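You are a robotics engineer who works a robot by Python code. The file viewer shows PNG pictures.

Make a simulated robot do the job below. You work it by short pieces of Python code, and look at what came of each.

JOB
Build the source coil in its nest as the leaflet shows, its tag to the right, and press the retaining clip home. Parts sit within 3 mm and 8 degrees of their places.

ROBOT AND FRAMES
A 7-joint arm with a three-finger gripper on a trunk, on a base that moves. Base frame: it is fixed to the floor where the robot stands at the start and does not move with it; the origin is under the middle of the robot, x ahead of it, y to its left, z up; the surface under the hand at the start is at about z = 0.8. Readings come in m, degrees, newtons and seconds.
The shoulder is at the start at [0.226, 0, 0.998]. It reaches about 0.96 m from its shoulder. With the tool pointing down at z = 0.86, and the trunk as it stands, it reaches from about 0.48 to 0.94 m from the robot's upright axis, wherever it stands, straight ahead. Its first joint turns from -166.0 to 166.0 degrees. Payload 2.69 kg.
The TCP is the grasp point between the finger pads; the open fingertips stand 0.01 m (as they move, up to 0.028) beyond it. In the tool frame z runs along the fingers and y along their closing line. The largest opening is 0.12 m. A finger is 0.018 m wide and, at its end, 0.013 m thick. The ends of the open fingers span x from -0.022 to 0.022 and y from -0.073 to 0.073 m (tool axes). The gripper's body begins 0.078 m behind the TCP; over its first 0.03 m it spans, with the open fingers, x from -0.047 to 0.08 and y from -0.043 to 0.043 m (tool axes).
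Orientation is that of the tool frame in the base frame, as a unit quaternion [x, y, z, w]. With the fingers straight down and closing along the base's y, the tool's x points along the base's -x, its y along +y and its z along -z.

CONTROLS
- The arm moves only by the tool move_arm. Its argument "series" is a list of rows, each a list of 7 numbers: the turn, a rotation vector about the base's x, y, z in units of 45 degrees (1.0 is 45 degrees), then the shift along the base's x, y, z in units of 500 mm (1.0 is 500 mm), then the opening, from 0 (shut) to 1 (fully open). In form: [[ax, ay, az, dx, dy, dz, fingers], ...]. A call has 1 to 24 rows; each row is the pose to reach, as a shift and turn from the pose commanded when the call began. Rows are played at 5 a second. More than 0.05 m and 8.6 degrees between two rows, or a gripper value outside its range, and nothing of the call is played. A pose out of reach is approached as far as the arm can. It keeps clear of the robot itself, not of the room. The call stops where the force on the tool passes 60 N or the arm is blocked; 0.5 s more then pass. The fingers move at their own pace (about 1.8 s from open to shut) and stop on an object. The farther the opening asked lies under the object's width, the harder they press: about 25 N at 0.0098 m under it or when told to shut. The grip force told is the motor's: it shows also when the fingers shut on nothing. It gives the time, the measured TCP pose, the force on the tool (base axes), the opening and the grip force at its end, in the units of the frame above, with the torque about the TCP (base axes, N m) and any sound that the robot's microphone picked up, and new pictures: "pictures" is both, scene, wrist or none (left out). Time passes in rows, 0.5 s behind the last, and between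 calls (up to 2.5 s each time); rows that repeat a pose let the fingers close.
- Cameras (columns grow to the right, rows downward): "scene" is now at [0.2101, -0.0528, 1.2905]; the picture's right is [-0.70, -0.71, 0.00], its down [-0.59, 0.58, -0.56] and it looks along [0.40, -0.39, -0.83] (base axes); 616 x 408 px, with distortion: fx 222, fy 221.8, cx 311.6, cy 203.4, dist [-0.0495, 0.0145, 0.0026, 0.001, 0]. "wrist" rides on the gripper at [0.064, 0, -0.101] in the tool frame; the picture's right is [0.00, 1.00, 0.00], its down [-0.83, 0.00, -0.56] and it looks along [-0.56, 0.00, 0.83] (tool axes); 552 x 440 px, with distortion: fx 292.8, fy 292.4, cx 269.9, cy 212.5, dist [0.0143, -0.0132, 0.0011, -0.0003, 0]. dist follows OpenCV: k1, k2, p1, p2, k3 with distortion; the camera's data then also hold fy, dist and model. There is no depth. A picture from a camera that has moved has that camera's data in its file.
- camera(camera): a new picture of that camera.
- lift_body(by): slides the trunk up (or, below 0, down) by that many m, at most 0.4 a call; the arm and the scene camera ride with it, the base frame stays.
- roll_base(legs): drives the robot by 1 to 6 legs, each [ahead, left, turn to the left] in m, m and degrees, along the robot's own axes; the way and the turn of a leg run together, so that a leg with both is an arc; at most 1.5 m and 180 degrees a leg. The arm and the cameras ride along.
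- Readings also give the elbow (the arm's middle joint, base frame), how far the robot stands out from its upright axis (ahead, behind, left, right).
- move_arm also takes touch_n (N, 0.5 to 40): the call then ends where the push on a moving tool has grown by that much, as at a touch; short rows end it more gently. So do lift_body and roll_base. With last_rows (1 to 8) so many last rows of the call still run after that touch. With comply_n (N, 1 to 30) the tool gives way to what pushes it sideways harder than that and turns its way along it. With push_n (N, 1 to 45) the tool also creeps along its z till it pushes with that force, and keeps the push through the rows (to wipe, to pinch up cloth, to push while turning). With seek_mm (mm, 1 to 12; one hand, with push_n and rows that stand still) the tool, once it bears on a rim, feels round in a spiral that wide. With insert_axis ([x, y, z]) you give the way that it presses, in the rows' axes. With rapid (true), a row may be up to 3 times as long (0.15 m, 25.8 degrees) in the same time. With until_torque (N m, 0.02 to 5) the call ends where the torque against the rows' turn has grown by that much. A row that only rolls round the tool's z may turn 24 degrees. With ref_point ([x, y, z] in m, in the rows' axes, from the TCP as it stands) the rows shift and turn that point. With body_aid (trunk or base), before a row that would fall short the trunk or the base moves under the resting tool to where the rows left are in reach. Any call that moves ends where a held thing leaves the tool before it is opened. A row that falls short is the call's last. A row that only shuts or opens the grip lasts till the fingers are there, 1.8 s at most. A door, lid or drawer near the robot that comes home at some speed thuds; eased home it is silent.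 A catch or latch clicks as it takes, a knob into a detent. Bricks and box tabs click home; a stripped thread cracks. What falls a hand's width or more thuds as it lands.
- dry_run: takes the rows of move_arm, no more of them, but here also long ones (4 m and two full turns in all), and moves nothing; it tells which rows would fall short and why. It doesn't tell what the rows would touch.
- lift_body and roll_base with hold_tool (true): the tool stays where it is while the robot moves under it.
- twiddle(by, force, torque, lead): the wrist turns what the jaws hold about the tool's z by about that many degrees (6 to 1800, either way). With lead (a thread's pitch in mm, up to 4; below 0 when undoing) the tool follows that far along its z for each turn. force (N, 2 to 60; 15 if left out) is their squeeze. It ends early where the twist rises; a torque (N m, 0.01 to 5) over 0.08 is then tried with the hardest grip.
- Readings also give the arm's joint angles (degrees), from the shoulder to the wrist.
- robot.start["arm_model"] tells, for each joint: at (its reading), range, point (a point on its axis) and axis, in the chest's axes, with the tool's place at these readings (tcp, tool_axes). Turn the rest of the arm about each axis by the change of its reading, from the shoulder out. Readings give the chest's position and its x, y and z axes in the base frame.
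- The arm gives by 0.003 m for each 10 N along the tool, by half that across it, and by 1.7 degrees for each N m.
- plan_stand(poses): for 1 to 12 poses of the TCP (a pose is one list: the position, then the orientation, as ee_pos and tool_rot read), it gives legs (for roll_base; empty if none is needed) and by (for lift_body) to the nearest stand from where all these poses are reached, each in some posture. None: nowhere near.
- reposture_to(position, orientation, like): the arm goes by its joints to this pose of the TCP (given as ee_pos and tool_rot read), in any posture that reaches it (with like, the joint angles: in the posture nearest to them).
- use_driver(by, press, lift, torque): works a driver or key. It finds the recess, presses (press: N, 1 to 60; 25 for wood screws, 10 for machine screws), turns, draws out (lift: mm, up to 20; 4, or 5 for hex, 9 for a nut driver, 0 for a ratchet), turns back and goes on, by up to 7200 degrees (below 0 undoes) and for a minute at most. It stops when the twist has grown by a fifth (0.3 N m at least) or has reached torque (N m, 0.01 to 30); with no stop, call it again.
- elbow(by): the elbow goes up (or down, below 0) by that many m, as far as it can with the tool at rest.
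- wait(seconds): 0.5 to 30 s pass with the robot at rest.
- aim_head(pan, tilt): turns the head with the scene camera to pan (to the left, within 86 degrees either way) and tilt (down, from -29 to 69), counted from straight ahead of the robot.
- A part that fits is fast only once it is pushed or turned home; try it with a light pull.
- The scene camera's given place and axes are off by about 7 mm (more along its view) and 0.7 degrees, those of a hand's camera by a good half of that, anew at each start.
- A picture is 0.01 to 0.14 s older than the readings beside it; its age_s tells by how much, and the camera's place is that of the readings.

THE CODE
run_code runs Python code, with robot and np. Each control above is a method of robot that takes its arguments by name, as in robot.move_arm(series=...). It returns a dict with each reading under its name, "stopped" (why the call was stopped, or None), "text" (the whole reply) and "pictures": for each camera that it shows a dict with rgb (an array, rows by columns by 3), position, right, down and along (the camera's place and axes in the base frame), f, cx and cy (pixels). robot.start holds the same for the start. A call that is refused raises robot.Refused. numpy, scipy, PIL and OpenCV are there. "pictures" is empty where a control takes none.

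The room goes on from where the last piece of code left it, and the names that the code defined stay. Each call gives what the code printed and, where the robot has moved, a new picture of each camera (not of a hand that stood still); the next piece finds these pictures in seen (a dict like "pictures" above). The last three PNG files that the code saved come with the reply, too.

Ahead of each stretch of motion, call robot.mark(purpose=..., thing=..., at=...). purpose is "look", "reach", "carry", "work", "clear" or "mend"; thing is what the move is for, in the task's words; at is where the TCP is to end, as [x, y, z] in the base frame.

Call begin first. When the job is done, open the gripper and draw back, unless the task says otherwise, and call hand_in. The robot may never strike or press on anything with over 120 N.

Request:
begin()

```text
The code runs in /workdir/runs/start0.
time_s: 0.0
ee_pos: [0.5706, -0.0527, 1.0885]
tool_rot: [0.0, 1.0, 0.0, -0.001]
contact_force: [0.4, -0.3, 0.9]
moment: [-0.02, 0.01, 0.0]
grip_width: 0.1198
grip_force: 0.1
joint angles: [-52.1, 111.9, 51.8, 108.6, 53.7, 115.2, 107.5]
elbow: [0.4481, 0.2407, 1.1535]
trunk travel left (down, up): [-0.575, 0.038]
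robot x, y, heading: [0.0011, -0.0018, 0.1]
stands out: [0.618, 0.306, 0.31, 0.306]
chest position: [0.1251, -0.0002, 0.9971]
chest axes: [[1.0, 0.0, 0.0], [0.0, 1.0, 0.0], [0.0, 0.0, 1.0]]
head pan, tilt: [-44.4, 56.0]
at 0 s; pictures: scene, wrist
```

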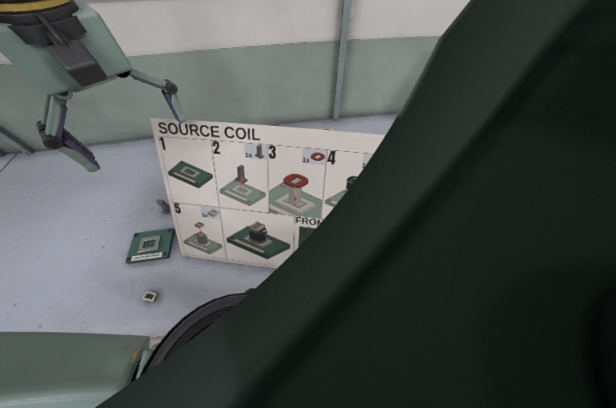

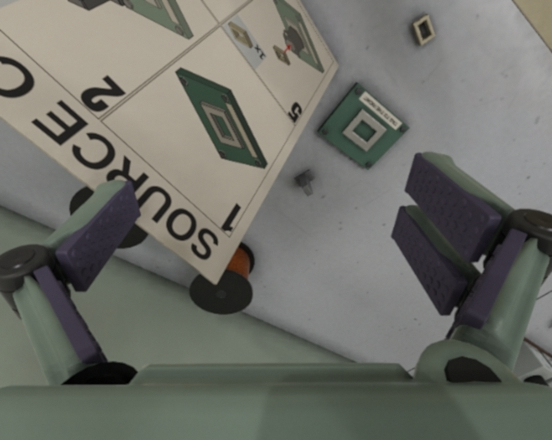

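```python
import numpy as np, cv2
from PIL import Image
print(robot.start.keys())
for k,v in robot.start.items():
    if k!='pictures': print(k, v)
for c,p in robot.start['pictures'].items():
    print(c, {k:v for k,v in p.items() if k!='rgb'})
def save(p,name,box=None,s=2):
    im=p['rgb'] if isinstance(p,dict) else p
    if box: im=im[box[1]:box[3],box[0]:box[2]]
    im=cv2.resize(im,None,fx=s,fy=s,interpolation=cv2.INTER_CUBIC)
    Image.fromarray(im).save(name)
P0=robot.start['pictures']
save(P0['scene'],'s0.png',(110,100,400,320),4)
save(P0['wrist'],'w0.png',None,2.5)
```

```text
dict_keys(['stopped', 'text', 'time_s', 'ee_pos', 'tool_rot', 'contact_force', 'moment', 'grip_width', 'grip_force', 'joint angles', 'elbow', 'trunk travel left (down, up)', 'robot x, y, heading', 'stands out', 'chest position', 'chest axes', 'head pan, tilt', 'pictures', 'arm_model'])
stopped None
text time_s: 0.0
ee_pos: [0.5706, -0.0527, 1.0885]
tool_rot: [0.0, 1.0, 0.0, -0.001]
contact_force: [0.4, -0.3, 0.9]
moment: [-0.02, 0.01, 0.0]
grip_width: 0.1198
grip_force: 0.1
joint angles: [-52.1, 111.9, 51.8, 108.6, 53.7, 115.2, 107.5]
elbow: [0.4481, 0.2407, 1.1535]
trunk travel left (down, up): [-0.575, 0.038]
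robot x, y, heading: [0.0011, -0.0018, 0.1]
stands out: [0.618, 0.306, 0.31, 0.306]
chest position: [0.1251, -0.0002, 0.9971]
chest axes: [[1.0, 0.0, 0.0], [0.0, 1.0, 0.0], [0.0, 0.0, 1.0]]
head pan, tilt: [-44.4, 56.0]
time_s 0.0
ee_pos [0.5706, -0.0527, 1.0885]
tool_rot [0.0, 1.0, 0.0, -0.001]
contact_force [0.4, -0.3, 0.9]
moment [-0.02, 0.01, 0.0]
grip_width 0.1198
grip_force 0.1
joint angles [-52.1, 111.9, 51.8, 108.6, 53.7, 115.2, 107.5]
elbow [0.4481, 0.2407, 1.1535]
trunk travel left (down, up) [-0.575, 0.038]
robot x, y, heading [0.0011, -0.0018, 0.1]
stands out [0.618, 0.306, 0.31, 0.306]
chest position [0.1251, -0.0002, 0.9971]
chest axes [[1.0, 0.0, 0.0], [0.0, 1.0, 0.0], [0.0, 0.0, 1.0]]
head pan, tilt [-44.4, 56.0]
arm_model {'at': [-52.12, 111.86, 51.78, 108.57, 53.69, 115.16, 107.54], 'range': [[-164.0, 164.0], [-66.0, 124.0], [-147.0, 147.0], [2.0, 147.0], [-164.0, 164.0], [-115.0, 115.0], [-172.0, 172.0]], 'point': [[0.1, 0.0, 0.1], [0.1, 0.0, 0.0], [0.1615, 0.0791, 0.0402], [0.322, 0.2403, 0.1543], [0.3778, 0.1579, 0.2223], [0.4445, -0.0534, 0.3265], [0.4445, -0.0534, 0.2565]], 'axis': [[0.0, 0.0, -1.0], [0.7893, -0.614, 0.0], [0.5699, 0.7325, 0.3724], [0.6679, -0.1489, -0.7292], [0.2722, -0.863, 0.4257], [0.9537, 0.3009, 0.0], [0.0002, -0.0005, -1.0]], 'slides': [False, False, False, False, False, False, False], 'tcp': [0.4445, -0.0535, 0.0911], 'tool_axes': [[-1.0, 0.0004, -0.0002], [0.0004, 1.0, -0.0005], [0.0002, -0.0005, -1.0]]}
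scene {'position': array([ 0.2101, -0.0528,  1.2905]), 'right': array([-0.6992, -0.7149,  0.    ]), 'down': array([-0.5928,  0.5798, -0.5589]), 'along': array([ 0.3996, -0.3908, -0.8292]), 'f': 222.0, 'cx': 311.6, 'cy': 203.4, 'fy': 221.8, 'dist': array([-0.0495,  0.0145,  0.0026,  0.001 ,  0.    ]), 'model': 'radial', 'age_s': 0.047}
wrist {'position': array([ 0.5056, -0.0534,  1.19  ]), 'right': array([-0.0036,  1.    ,  0.0014]), 'down': array([0.8308, 0.0022, 0.5566]), 'along': array([ 0.5566,  0.0032, -0.8308]), 'f': 292.8, 'cx': 269.9, 'cy': 212.5, 'fy': 292.4, 'dist': array([ 0.0143, -0.0132,  0.0011, -0.0003,  0.    ]), 'model': 'radial', 'age_s': 0.039}
at 0 s; pictures: s0.png, w0.png
```

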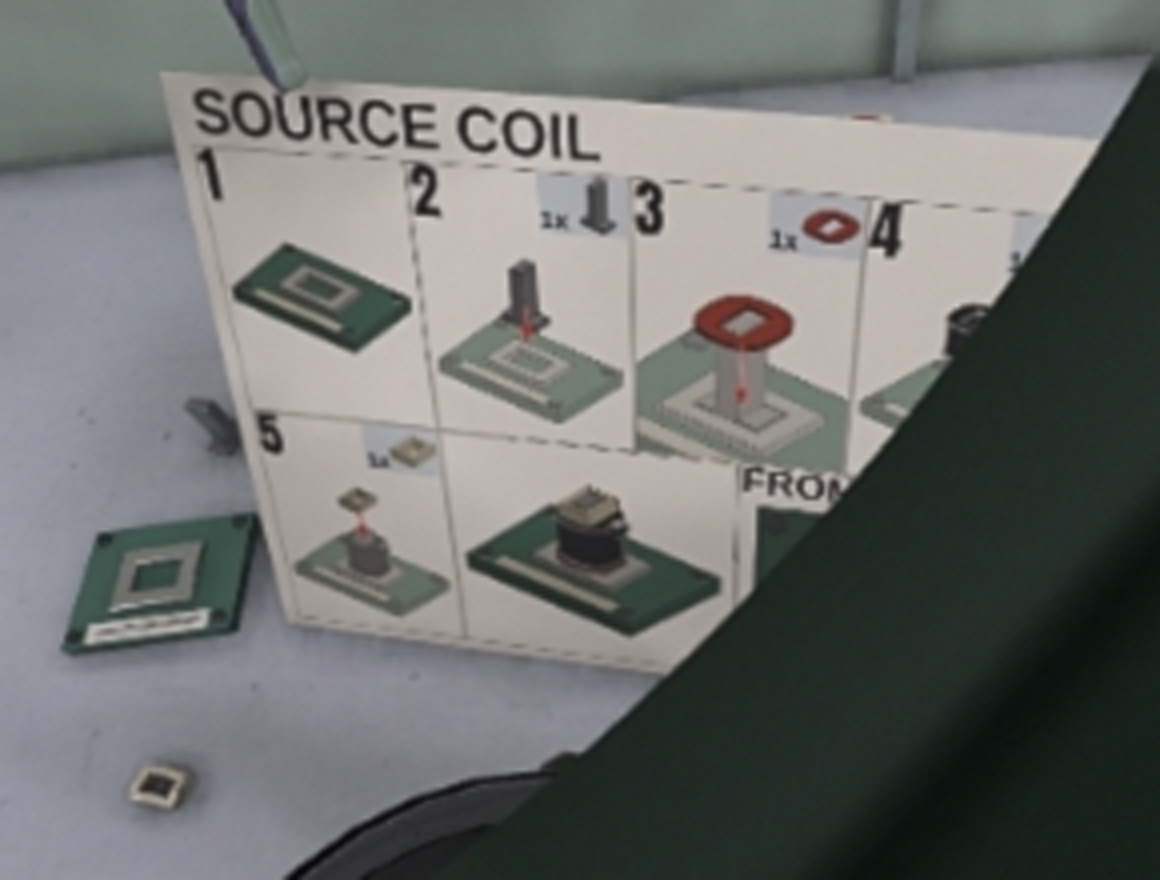

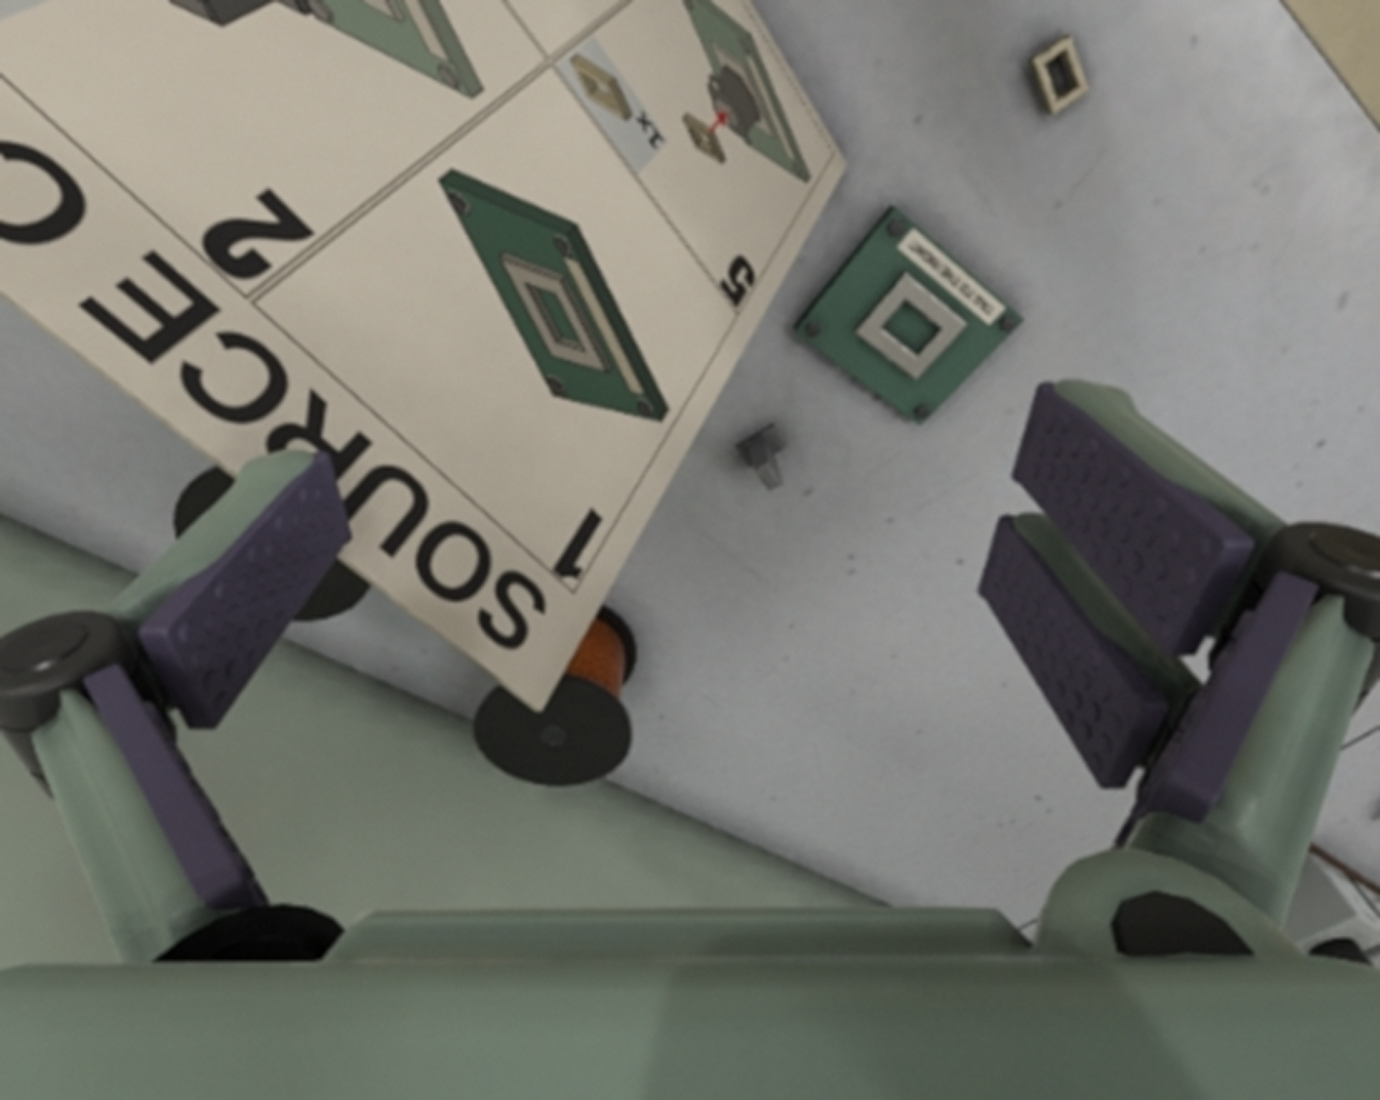

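```python
robot.mark(purpose="look", thing="parts on the bench", at=[0.5706,-0.0527,1.0885])
r=robot.aim_head(pan=5,tilt=50)
print(r['text'])
P1=r['pictures']['scene']
save(P1,'s1.png',None,2.5)
```

```text
time_s: 1.6
ee_pos: [0.5706, -0.0527, 1.0885]
tool_rot: [0.0, 1.0, 0.0, -0.001]
contact_force: [-0.9, 0.4, -0.4]
moment: [-0.01, 0.0, -0.02]
grip_width: 0.1198
grip_force: 0.1
joint angles: [-52.1, 111.9, 51.8, 108.6, 53.7, 115.2, 107.5]
elbow: [0.4481, 0.2407, 1.1535]
trunk travel left (down, up): [-0.575, 0.038]
robot x, y, heading: [0.0011, -0.0018, 0.1]
stands out: [0.618, 0.306, 0.31, 0.306]
chest position: [0.1251, -0.0002, 0.9971]
chest axes: [[1.0, 0.0, 0.0], [0.0, 1.0, 0.0], [0.0, 0.0, 1.0]]
head pan, tilt: [5.0, 49.9]
at 2 s; pictures: scene, wrist, s1.png
```

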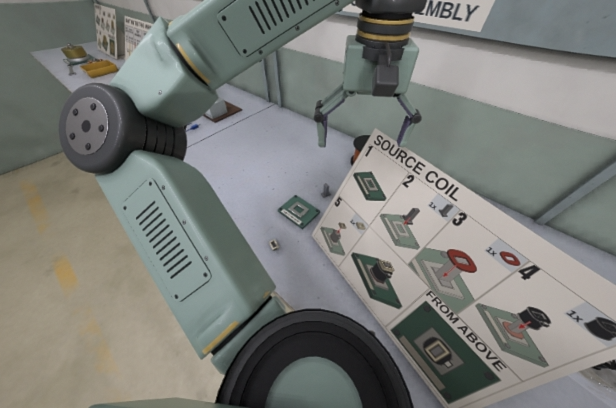

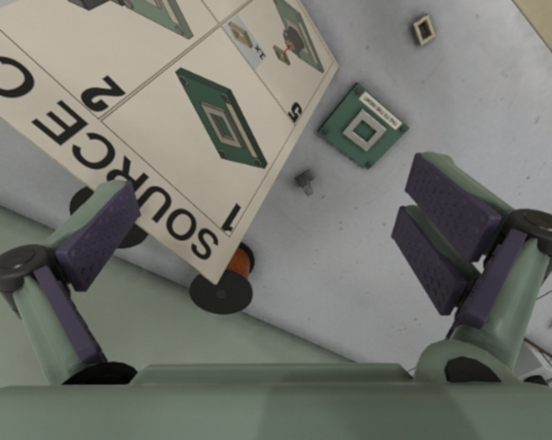

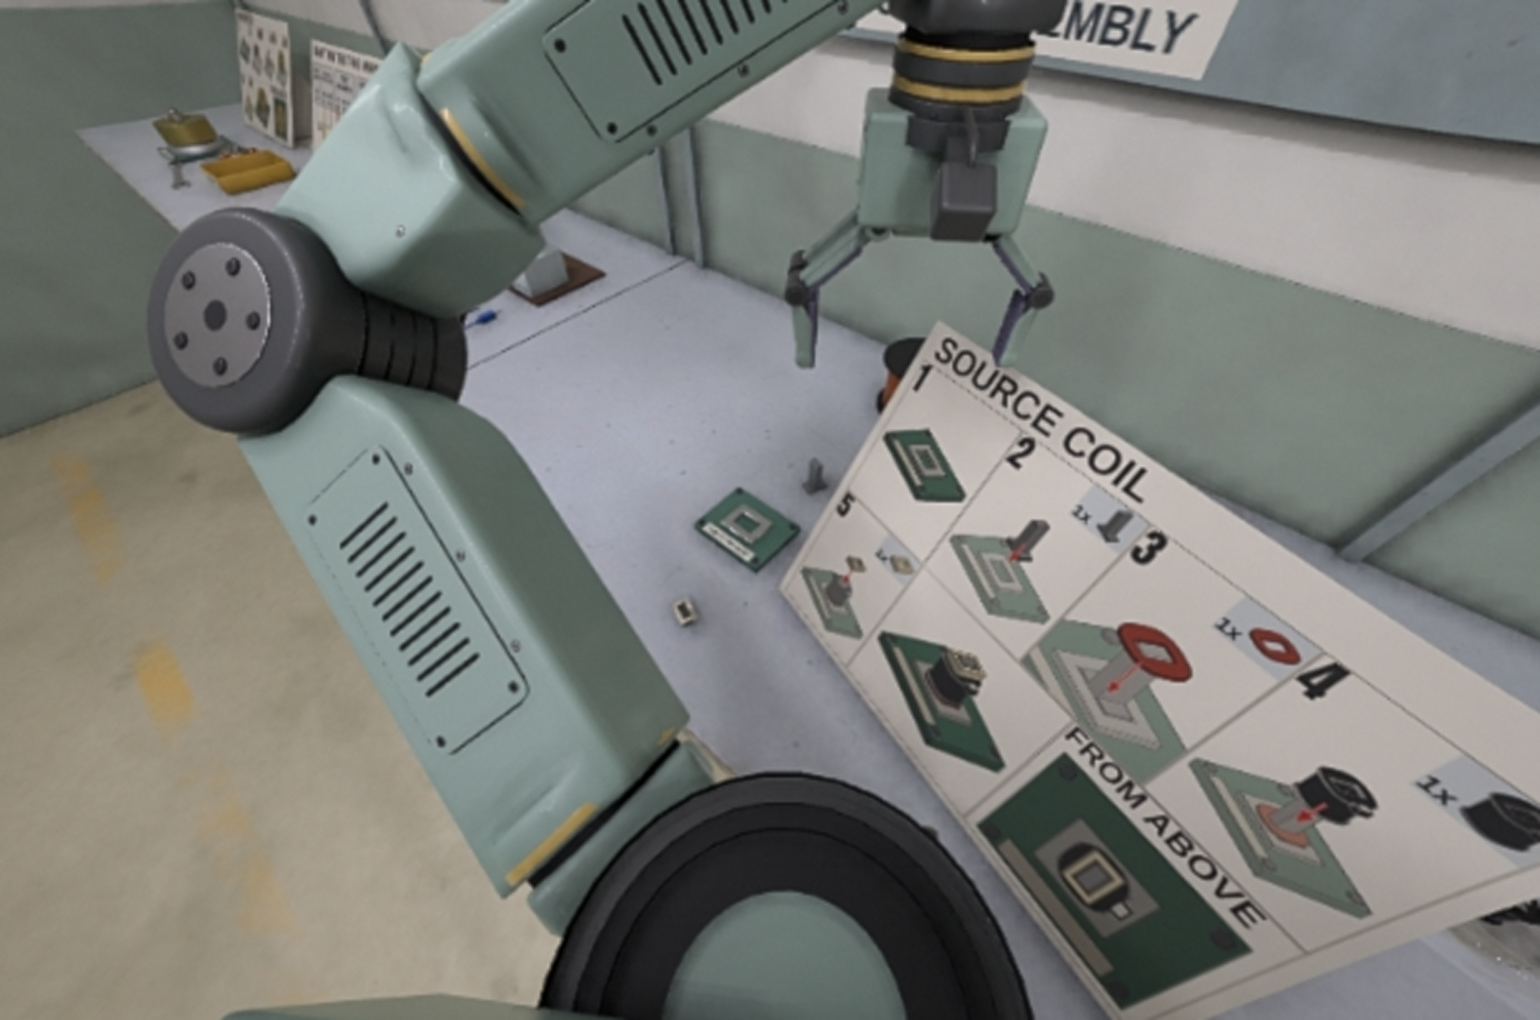

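```python
from scipy.spatial.transform import Rotation as R
def K(p): return np.array([[p['f'],0,p['cx']],[0,p['fy'],p['cy']],[0,0,1.]])
def Rc(p):
    M=np.array([p['right'],p['down'],p['along']]).T
    U,S,Vt=np.linalg.svd(M); return U@Vt
def ray(p,u,v):
    n=cv2.undistortPoints(np.array([[[u,v]]],float),K(p),np.array(p['dist'],float))[0,0]
    d=Rc(p)@np.array([n[0],n[1],1.]); return d/np.linalg.norm(d)
def hit(p,u,v,z=0.8):
    d=ray(p,u,v); o=np.array(p['position']); return o+d*(z-o[2])/d[2]
def proj(p,X):
    X=np.atleast_2d(np.array(X,float)); Xc=(X-np.array(p['position']))@Rc(p)
    uv,_=cv2.projectPoints(Xc,np.zeros(3),np.zeros(3),K(p),np.array(p['dist'],float)); return uv[:,0]
def tri(obs):
    A=np.zeros((3,3));b=np.zeros(3)
    for p,u,v in obs:
        d=ray(p,u,v);o=np.array(p['position']);M=np.eye(3)-np.outer(d,d);A+=M;b+=M@o
    X=np.linalg.solve(A,b)
    return X,[np.round(proj(p,X)[0]-[u,v],1) for p,u,v in obs]
np.set_printoptions(precision=4,suppress=True,linewidth=150)
W0=P0['wrist'];S0=P0['scene']
print('leaf TL',tri([(W0,541/2.5,712/2.5),(P1,938/2.5,321/2.5),(S0,110+162/4,100+72/4)]))
print('leaf BL',tri([(W0,846/2.5,163/2.5),(P1,780/2.5,588/2.5),(S0,110+290/4,100+622/4)]))
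print('nest',tri([(W0,911/2.5,325/2.5),(P1,746/2.5,523/2.5),(S0,110+157/4,100+575/4)]))
print('clip',tri([(W0,1060/2.5,75/2.5),(P1,684/2.5,610/2.5),(S0,110+158/4,100+785/4)]))
print('core top',tri([(W0,771/2.5,481/2.5),(P1,815/2.5,461/2.5),(S0,110+198/4,100+404/4)]))
print('dark',tri([(P1,930/2.5,832/2.5),(S0,110+565/4,100+758/4)]), hit(P1,930/2.5,832/2.5,0.82))
print('leaf BR',hit(P1,1125/2.5,1025/2.5,0.8))
save(P1,'s1c.png',(370,220,616,408),6)
```

```text
leaf TL (array([ 0.6469, -0.0854,  1.061 ]), [array([ 1.8, -0.5]), array([ 0.6, -0.9]), array([0.6, 0.7])])
leaf BL (array([0.555 , 0.0334, 0.7928]), [array([2.1, 0.1]), array([ 0.3, -0.8]), array([1.4, 0.3])])
nest (array([0.6329, 0.078 , 0.8015]), [array([2.6, 0.7]), array([ 0.8, -0.7]), array([1.4, 0.7])])
clip (array([0.5187, 0.1287, 0.7933]), [array([3.6, 0.8]), array([ 0.9, -0.6]), array([1.8, 0.5])])
core top (array([0.7156, 0.0048, 0.825 ]), [array([1.2, 0.2]), array([ 0.3, -0.4]), array([0.7, 0.3])])
dark (array([ 0.2827, -0.0449,  1.0728]), [array([ 1.3, -2.4]), array([0.4, 2.6])]) [ 0.3281 -0.1005  0.82  ]
leaf BR [ 0.2258 -0.2269  0.8   ]
at 2 s; pictures: s1c.png
```

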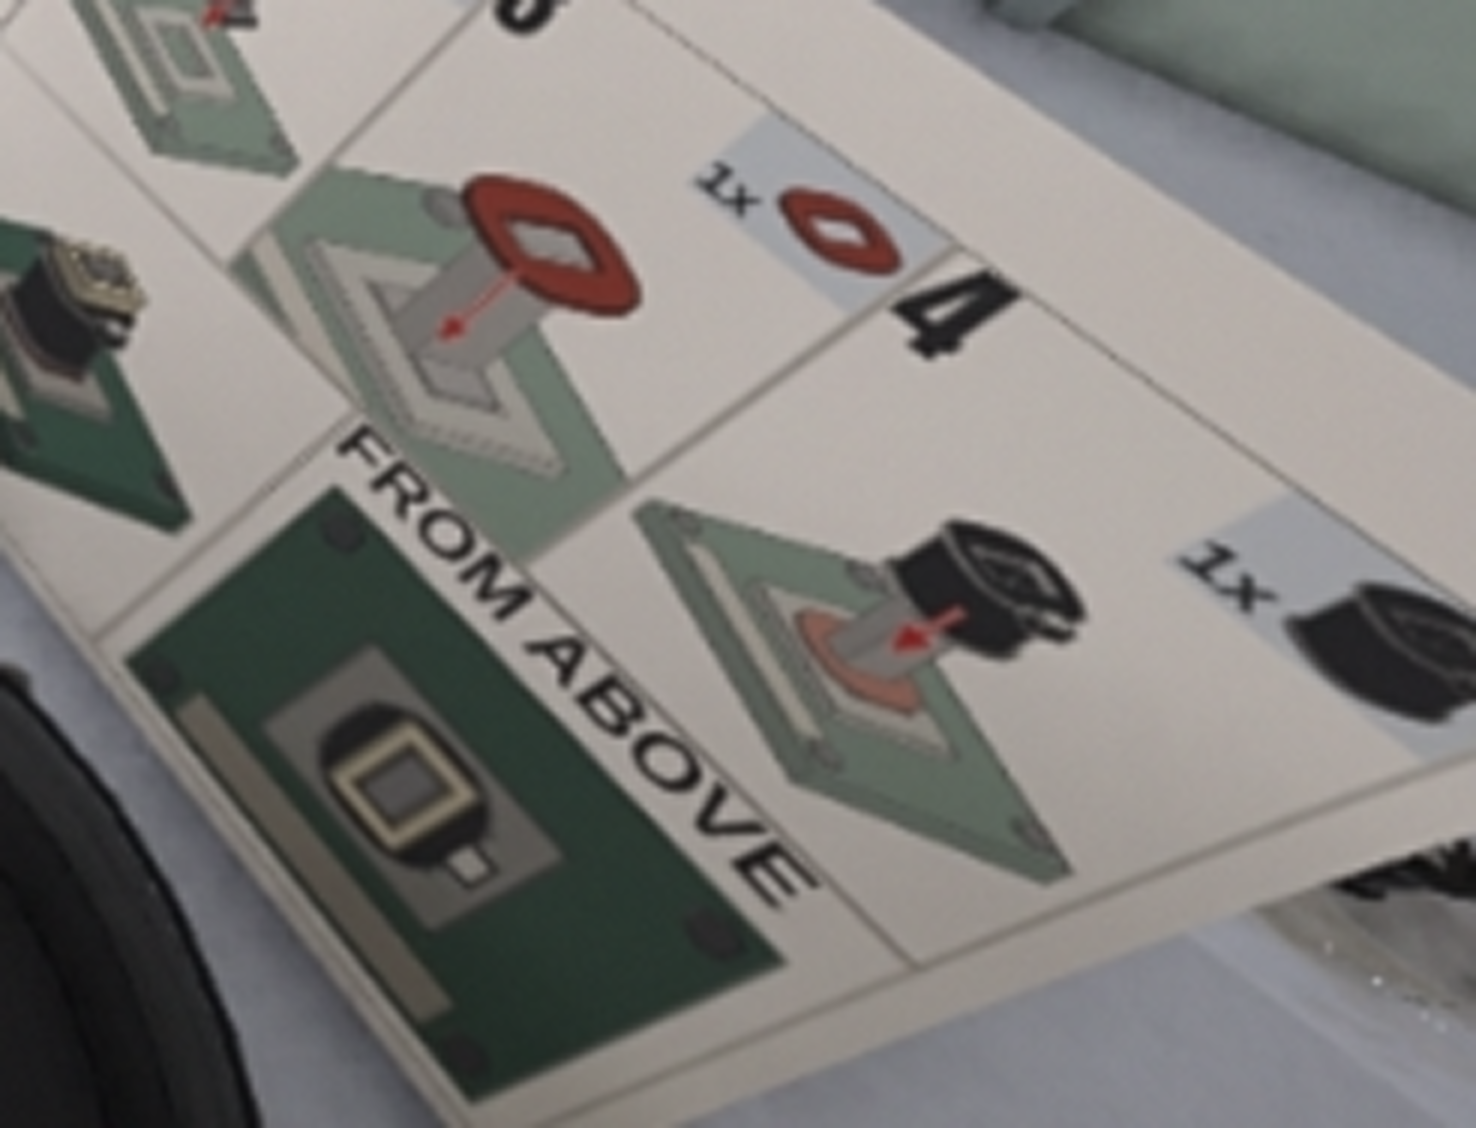

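```python
def topview(p,x0,x1,y0,y1,z=0.8,res=0.001,grid=0.1):
    xs=np.arange(x1,x0,-res);ys=np.arange(y1,y0,-res)
    X,Y=np.meshgrid(xs,ys,indexing='ij')
    Pn=np.stack([X.ravel(),Y.ravel(),np.full(X.size,z)],1)
    Xc=(Pn-np.array(p['position']))@Rc(p)
    ok=(Xc[:,2]>0.01)&(np.hypot(Xc[:,0],Xc[:,1])<1.9*Xc[:,2])
    x=Xc[:,0]/Xc[:,2];y=Xc[:,1]/Xc[:,2];k1,k2,p1,p2,k3=p['dist'];r2=x*x+y*y
    g=1+k1*r2+k2*r2*r2
    u=p['f']*(x*g+2*p1*x*y+p2*(r2+2*x*x))+p['cx'];v=p['fy']*(y*g+p1*(r2+2*y*y)+2*p2*x*y)+p['cy']
    u[~ok]=-10
    im=cv2.remap(p['rgb'],u.reshape(X.shape).astype(np.float32),v.reshape(X.shape).astype(np.float32),cv2.INTER_CUBIC)
    im=np.ascontiguousarray(im)
    if grid:
        for gx in np.arange(np.ceil(x0/grid)*grid,x1,grid):
            i=int(round((x1-gx)/res));cv2.line(im,(0,i),(12,i),(255,255,0),1);cv2.putText(im,'%.3g'%gx,(14,i+4),0,0.4,(255,255,0),1)
        for gy in np.arange(np.ceil(y0/grid)*grid,y1,grid):
            j=int(round((y1-gy)/res));cv2.line(im,(j,0),(j,12),(255,255,0),1);cv2.putText(im,'%.3g'%round(gy,4),(j-12,24),0,0.4,(255,255,0),1)
    return im
ims=[topview(p,0.1,1.1,-0.5,0.6,res=0.0016) for p in (W0,P1,S0)]
Image.fromarray(np.hstack(ims)).save('top.png')
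```

```text
at 2 s; pictures: none, as the robot has not moved
```

View /workdir/runs/start0/top.png

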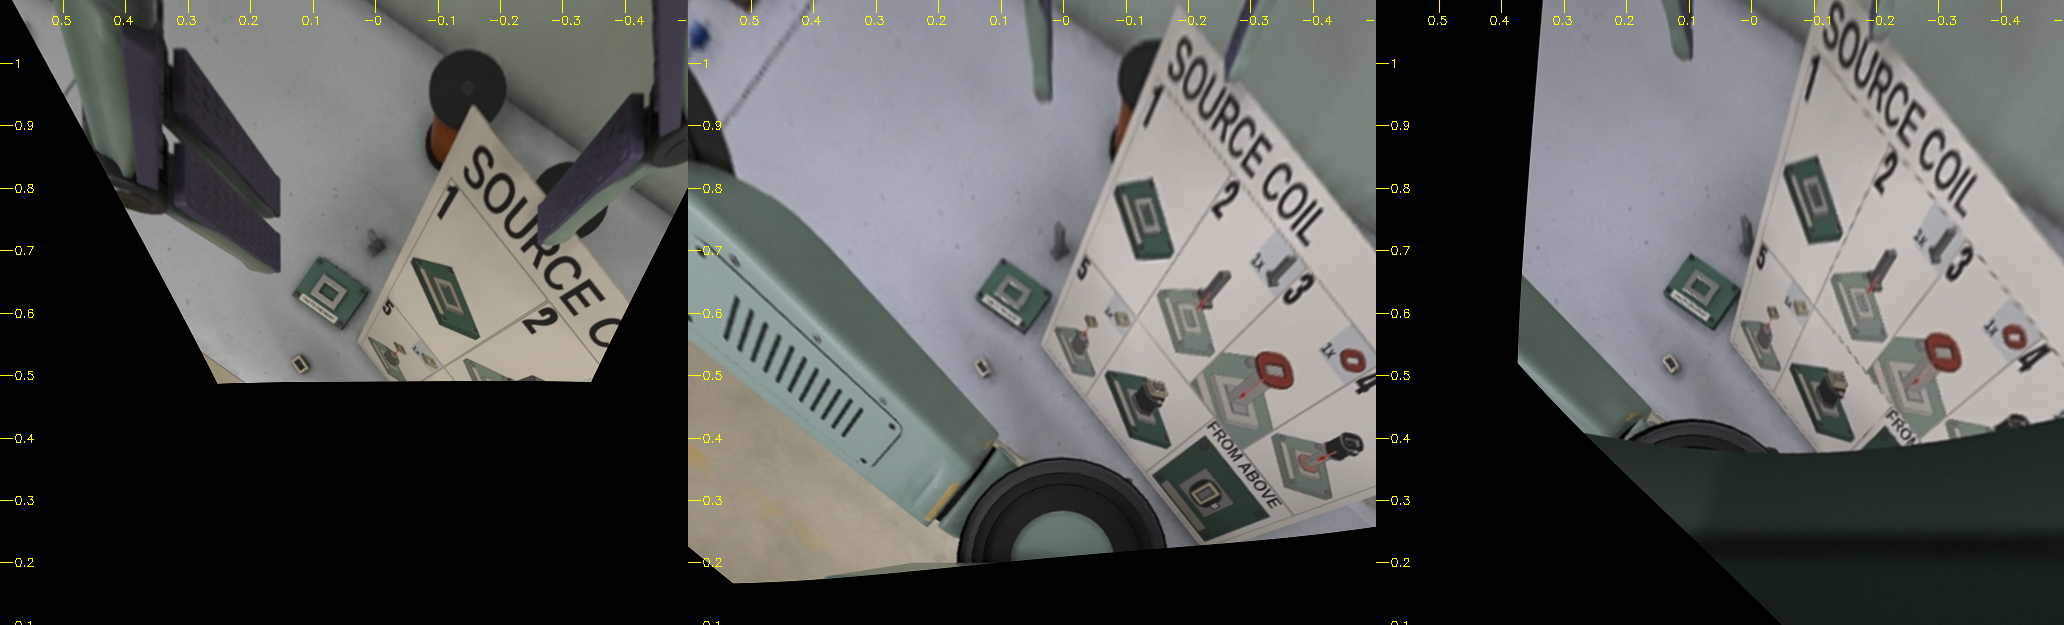

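```python
print({k:v for k,v in P1.items() if k!='rgb'})
def crop(p,X,h=22,s=10):
    u,v=np.round(proj(p,X)[0]).astype(int)
    im=np.pad(p['rgb'],((100,100),(100,100),(0,0)))[v-h+100:v+h+100,u-h+100:u+h+100]
    return cv2.resize(im,None,fx=s,fy=s,interpolation=cv2.INTER_CUBIC)
rows=[np.hstack([crop(p,X,20,10) for p in (W0,P1,S0)]) for X in ([0.712,0.005,0.81],[0.5187,0.1287,0.797])]
Image.fromarray(np.vstack(rows)).save('z.png')
save(P1,'far.png',(20,0,260,160),6)
save(W0,'nest.png',(305,70,420,180),10)
```

```text
{'position': array([0.2381, 0.0073, 1.299 ]), 'right': array([ 0.0879, -0.9961,  0.    ]), 'down': array([-0.7622, -0.0672, -0.6439]), 'along': array([ 0.6414,  0.0566, -0.7651]), 'f': 222.0, 'cx': 311.6, 'cy': 203.4, 'fy': 221.8, 'dist': array([-0.0495,  0.0145,  0.0026,  0.001 ,  0.    ]), 'model': 'radial', 'age_s': 0.022}
at 2 s; pictures: z.png, far.png, nest.png
```

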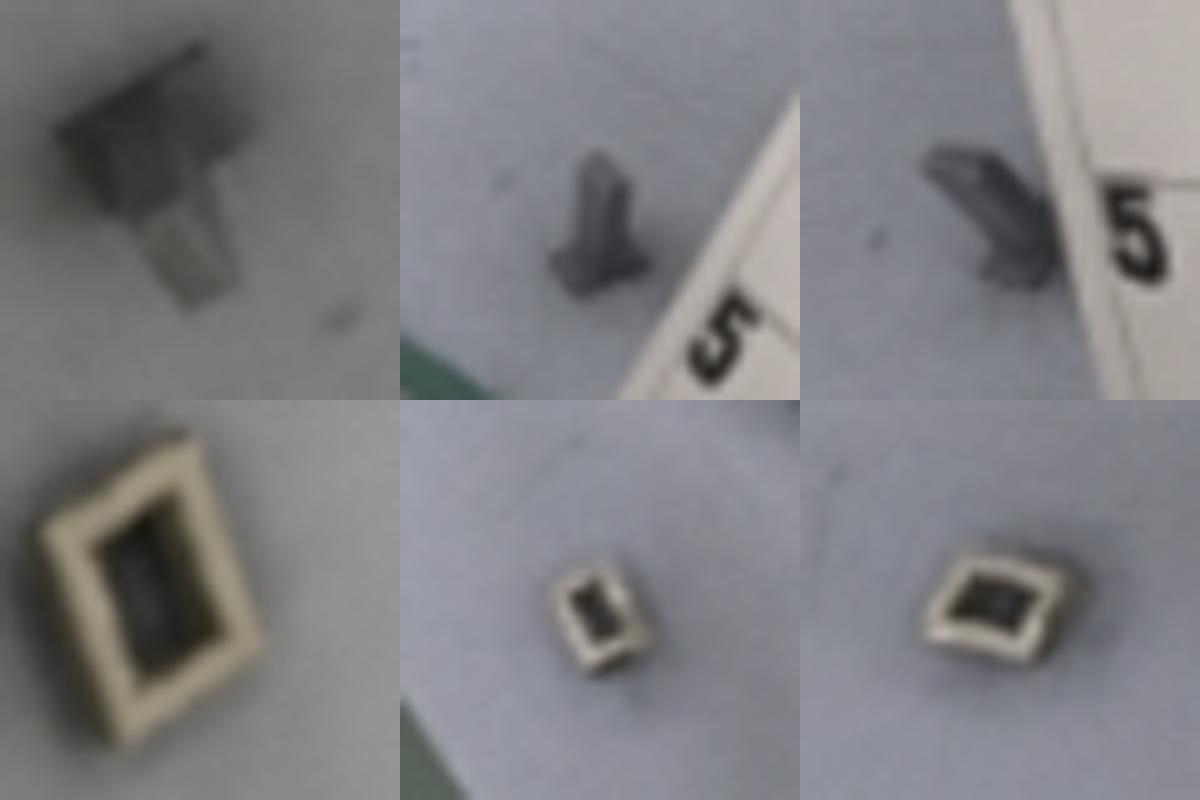

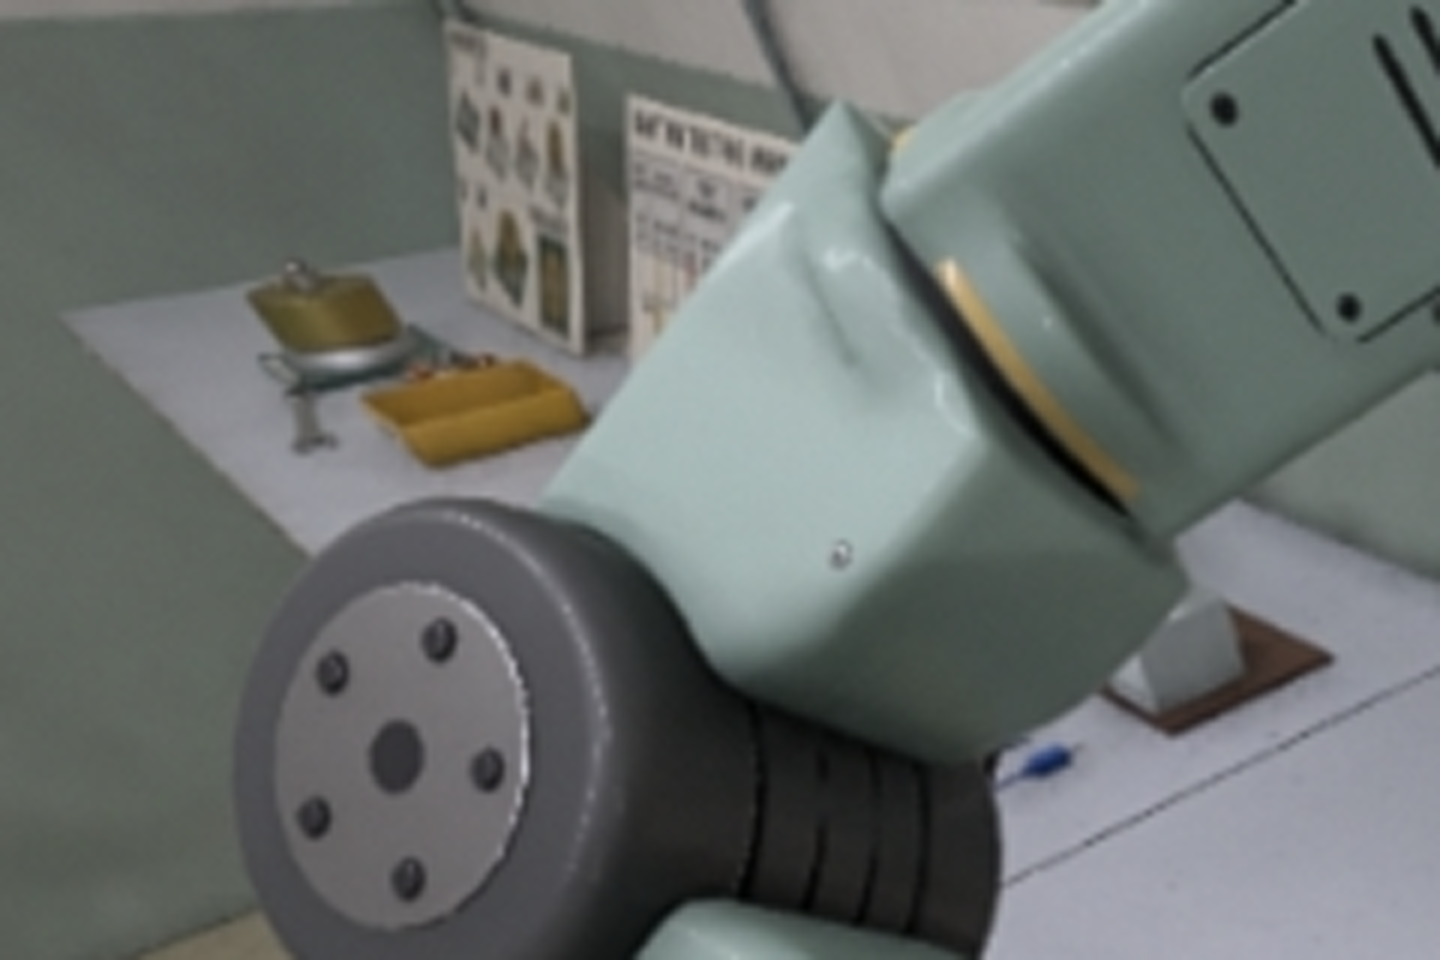

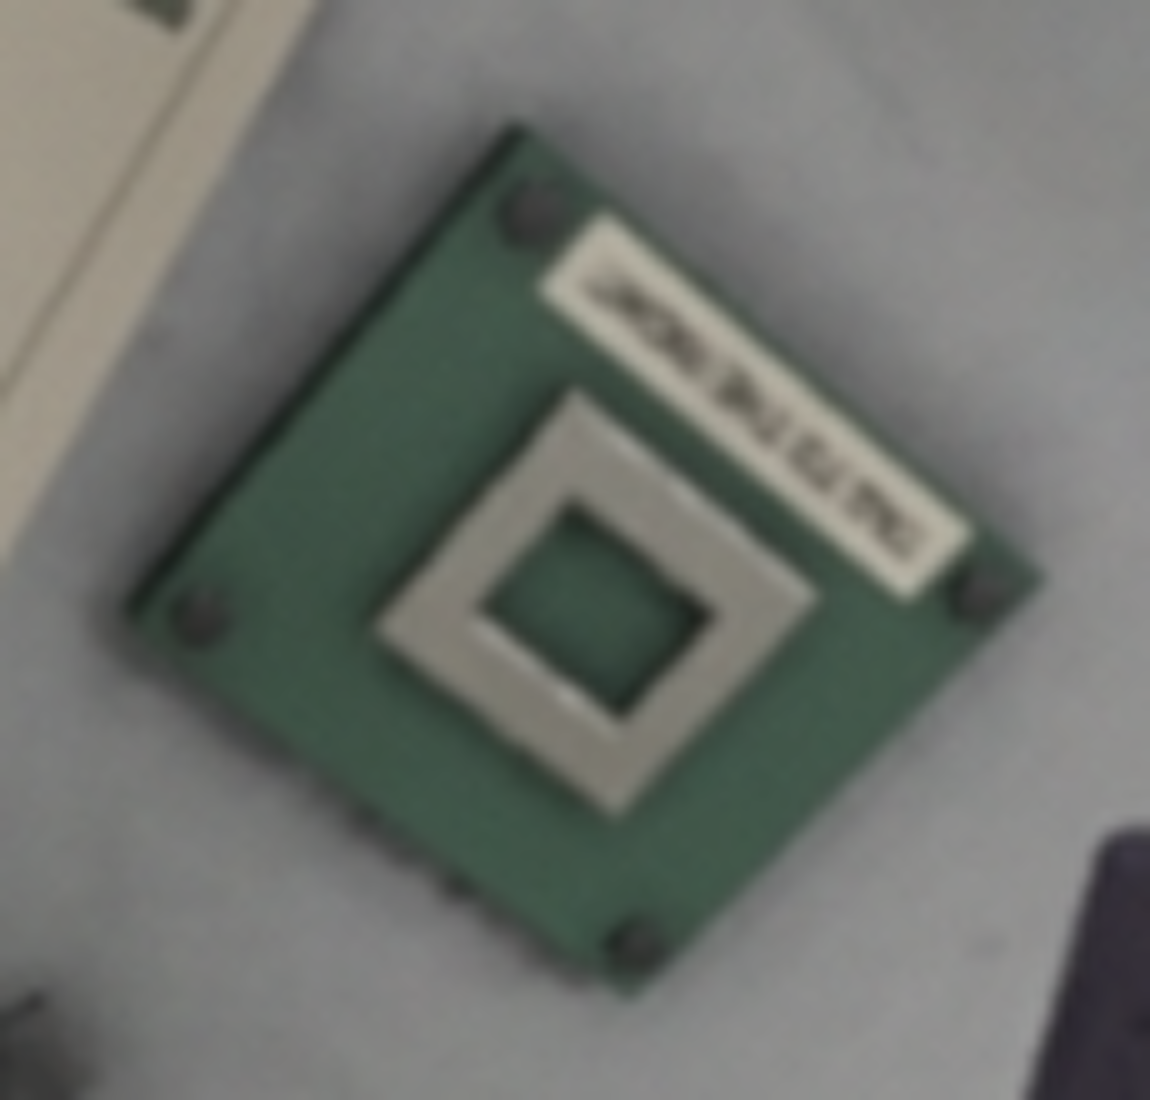

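View /workdir/runs/start0/z.png

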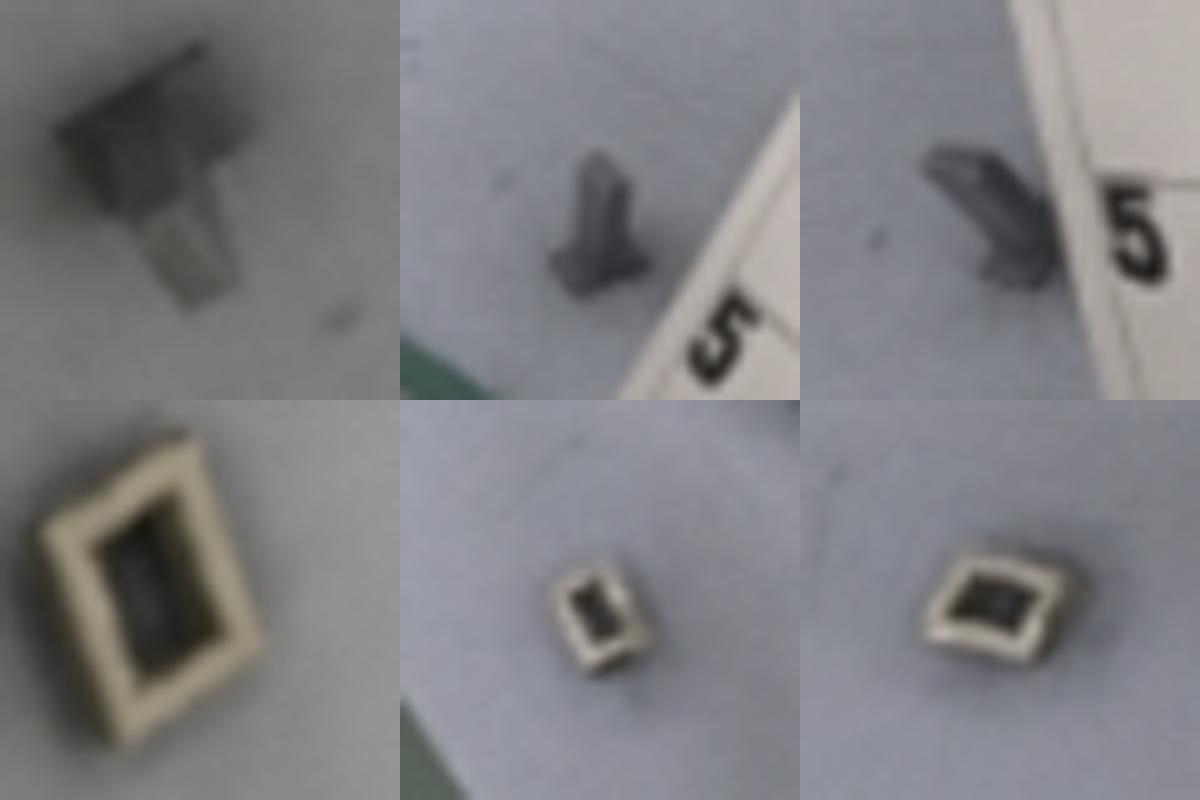

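View /workdir/runs/start0/far.png

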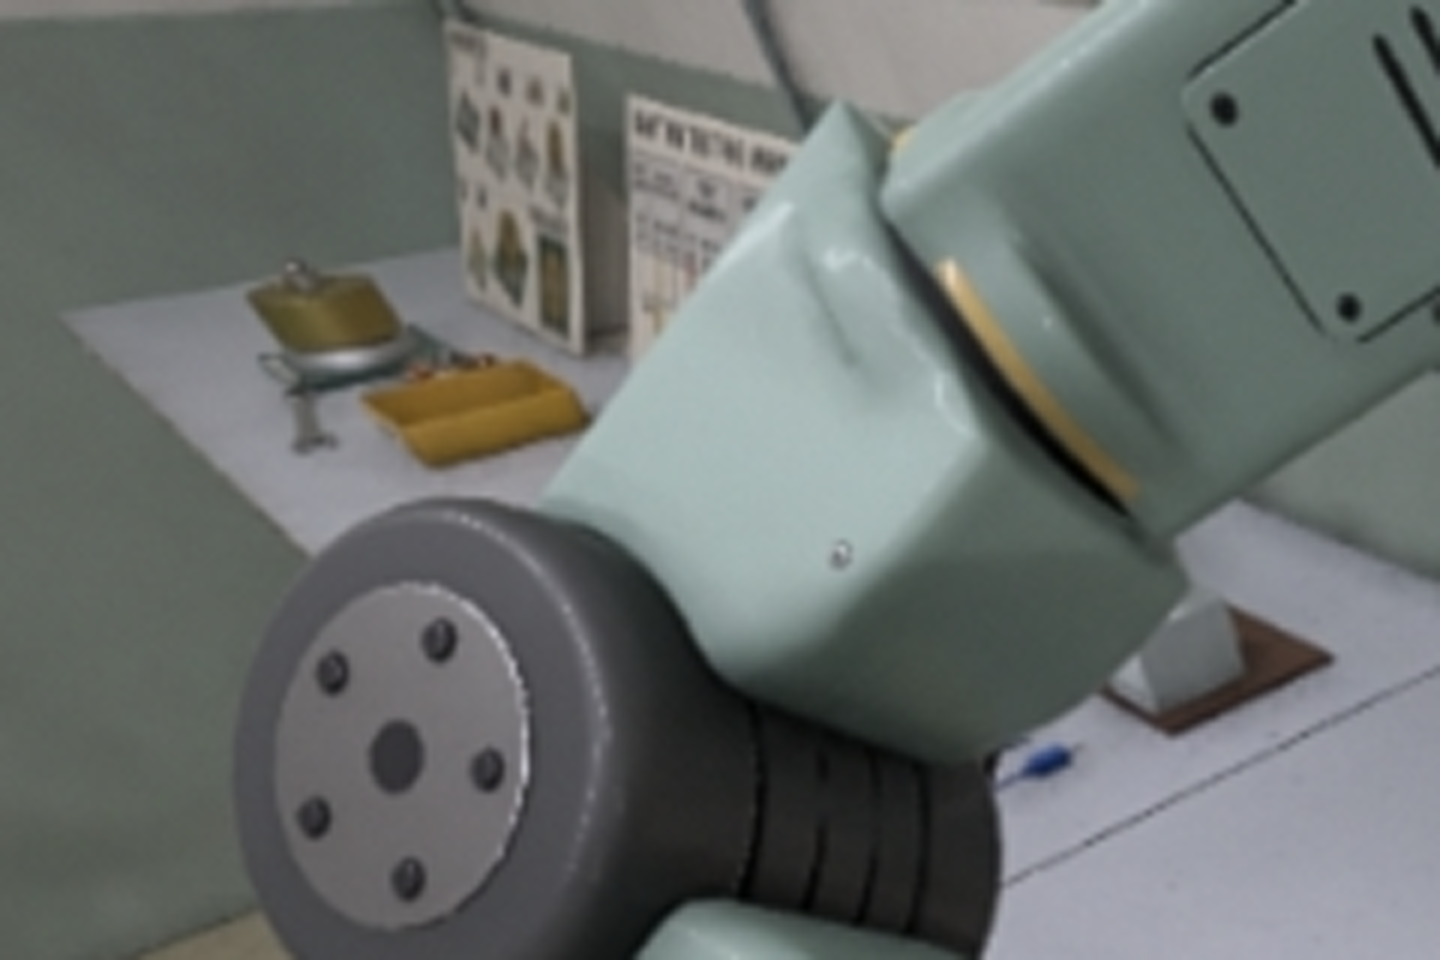

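View /workdir/runs/start0/nest.png

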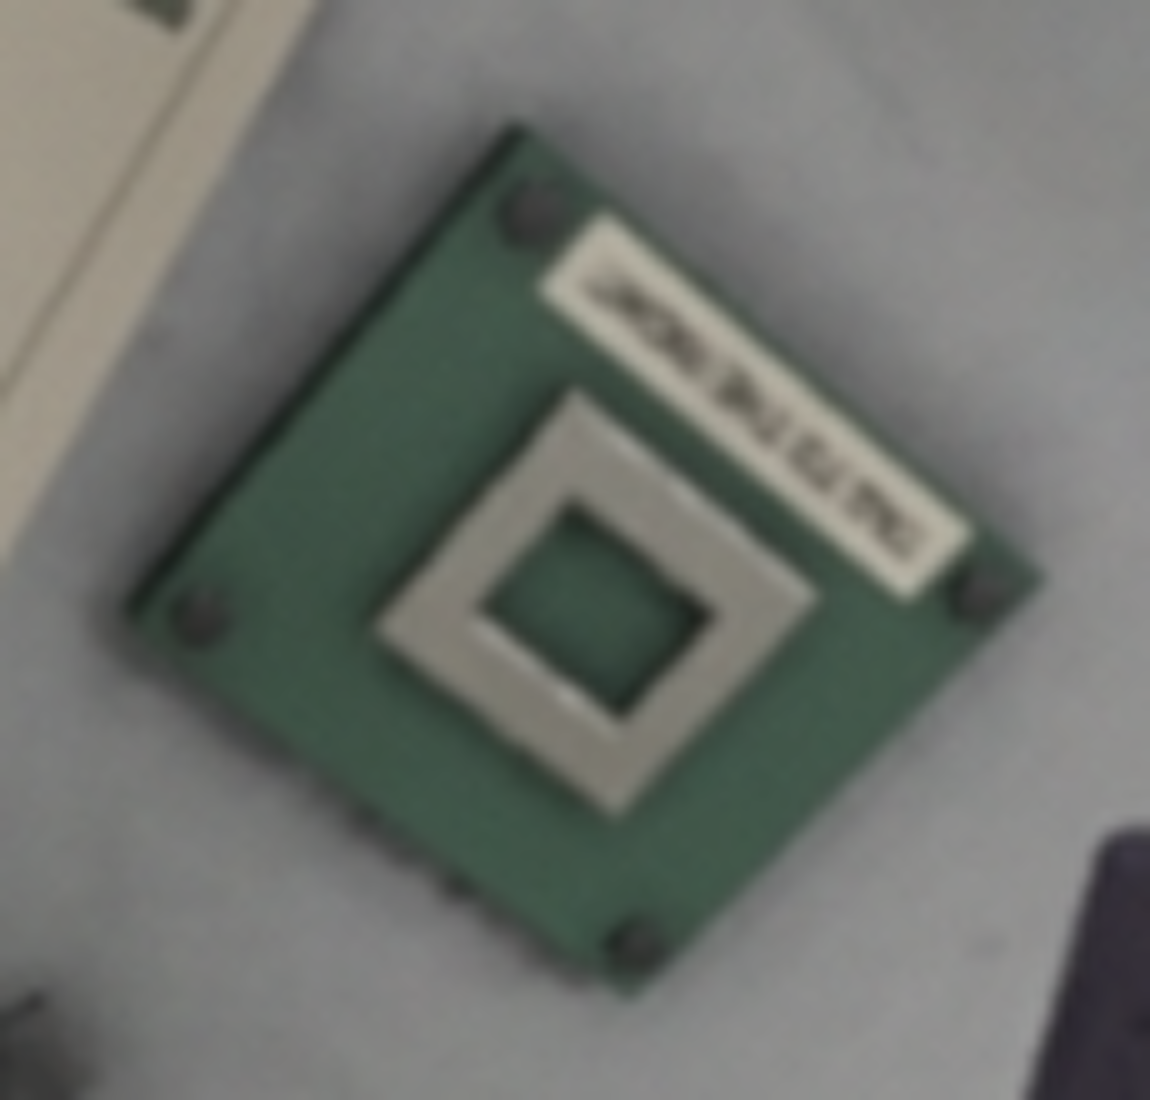

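```python
def quad(p,pts,z):
    Q=np.array([hit(p,u,v,z) for u,v in pts])
    print(' centre',Q.mean(0))
    for i in range(len(Q)):
        d=Q[(i+1)%len(Q)]-Q[i]; print('  side %.1f mm  ang %.1f'%(np.linalg.norm(d)*1e3,np.degrees(np.arctan2(d[1],d[0]))))
    return Q
f=lambda pts,x0,y0,s:[(x0+(a+.5)/s-.5,y0+(b+.5)/s-.5) for a,b in pts]
print('plate');quad(W0,f([(524,125),(1046,577),(628,1000),(135,625)],305,70,10),0.803)
print('frame');quad(W0,f([(577,385),(822,597),(616,822),(373,628)],305,70,10),0.807)
print('pocket');quad(W0,f([(571,494),(720,615),(620,728),(470,610)],305,70,10),0.807)
u,v=np.round(proj(W0,[0.712,0.005,0.81])[0]).astype(int)
print('core foot');quad(W0,f([(52,130),(203,42),(255,132),(105,218)],u-20,v-20,10),0.80)
print('core top');quad(W0,f([(135,225),(190,190),(240,280),(188,312)],u-20,v-20,10),0.83)
u,v=np.round(proj(W0,[0.5187,0.1287,0.797])[0]).astype(int)
print('clip');quad(W0,f([(40,125),(192,28),(268,245),(118,350)],u-20,v-20,10),0.80)
```

```text
plate
 centre [0.6309 0.0719 0.803 ]
  side 96.4 mm  ang 54.8
  side 75.8 mm  ang -35.3
  side 94.3 mm  ang -125.7
  side 75.0 mm  ang 146.3
frame
 centre [0.6313 0.0727 0.807 ]
  side 46.1 mm  ang 53.9
  side 38.0 mm  ang -34.1
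  side 46.2 mm  ang -126.0
  side 38.1 mm  ang 145.7
pocket
 centre [0.6313 0.0725 0.807 ]
  side 27.6 mm  ang 54.9
  side 18.7 mm  ang -33.5
  side 28.0 mm  ang -125.2
  side 18.6 mm  ang 145.1
core foot
 centre [ 0.7044 -0.0017  0.8   ]
  side 25.7 mm  ang 124.0
  side 17.1 mm  ang 31.2
  side 25.9 mm  ang -55.7
  side 17.2 mm  ang -149.5
core top
 centre [0.7081 0.0006 0.83  ]
  side 9.2 mm  ang 127.4
  side 16.5 mm  ang 29.6
  side 8.7 mm  ang -52.8
  side 16.4 mm  ang -149.0
clip
 centre [0.5172 0.1212 0.8   ]
  side 17.0 mm  ang 122.5
  side 25.3 mm  ang 35.8
  side 17.6 mm  ang -53.2
  side 26.6 mm  ang -145.6
at 2 s; pictures: none, as the robot has not moved
```

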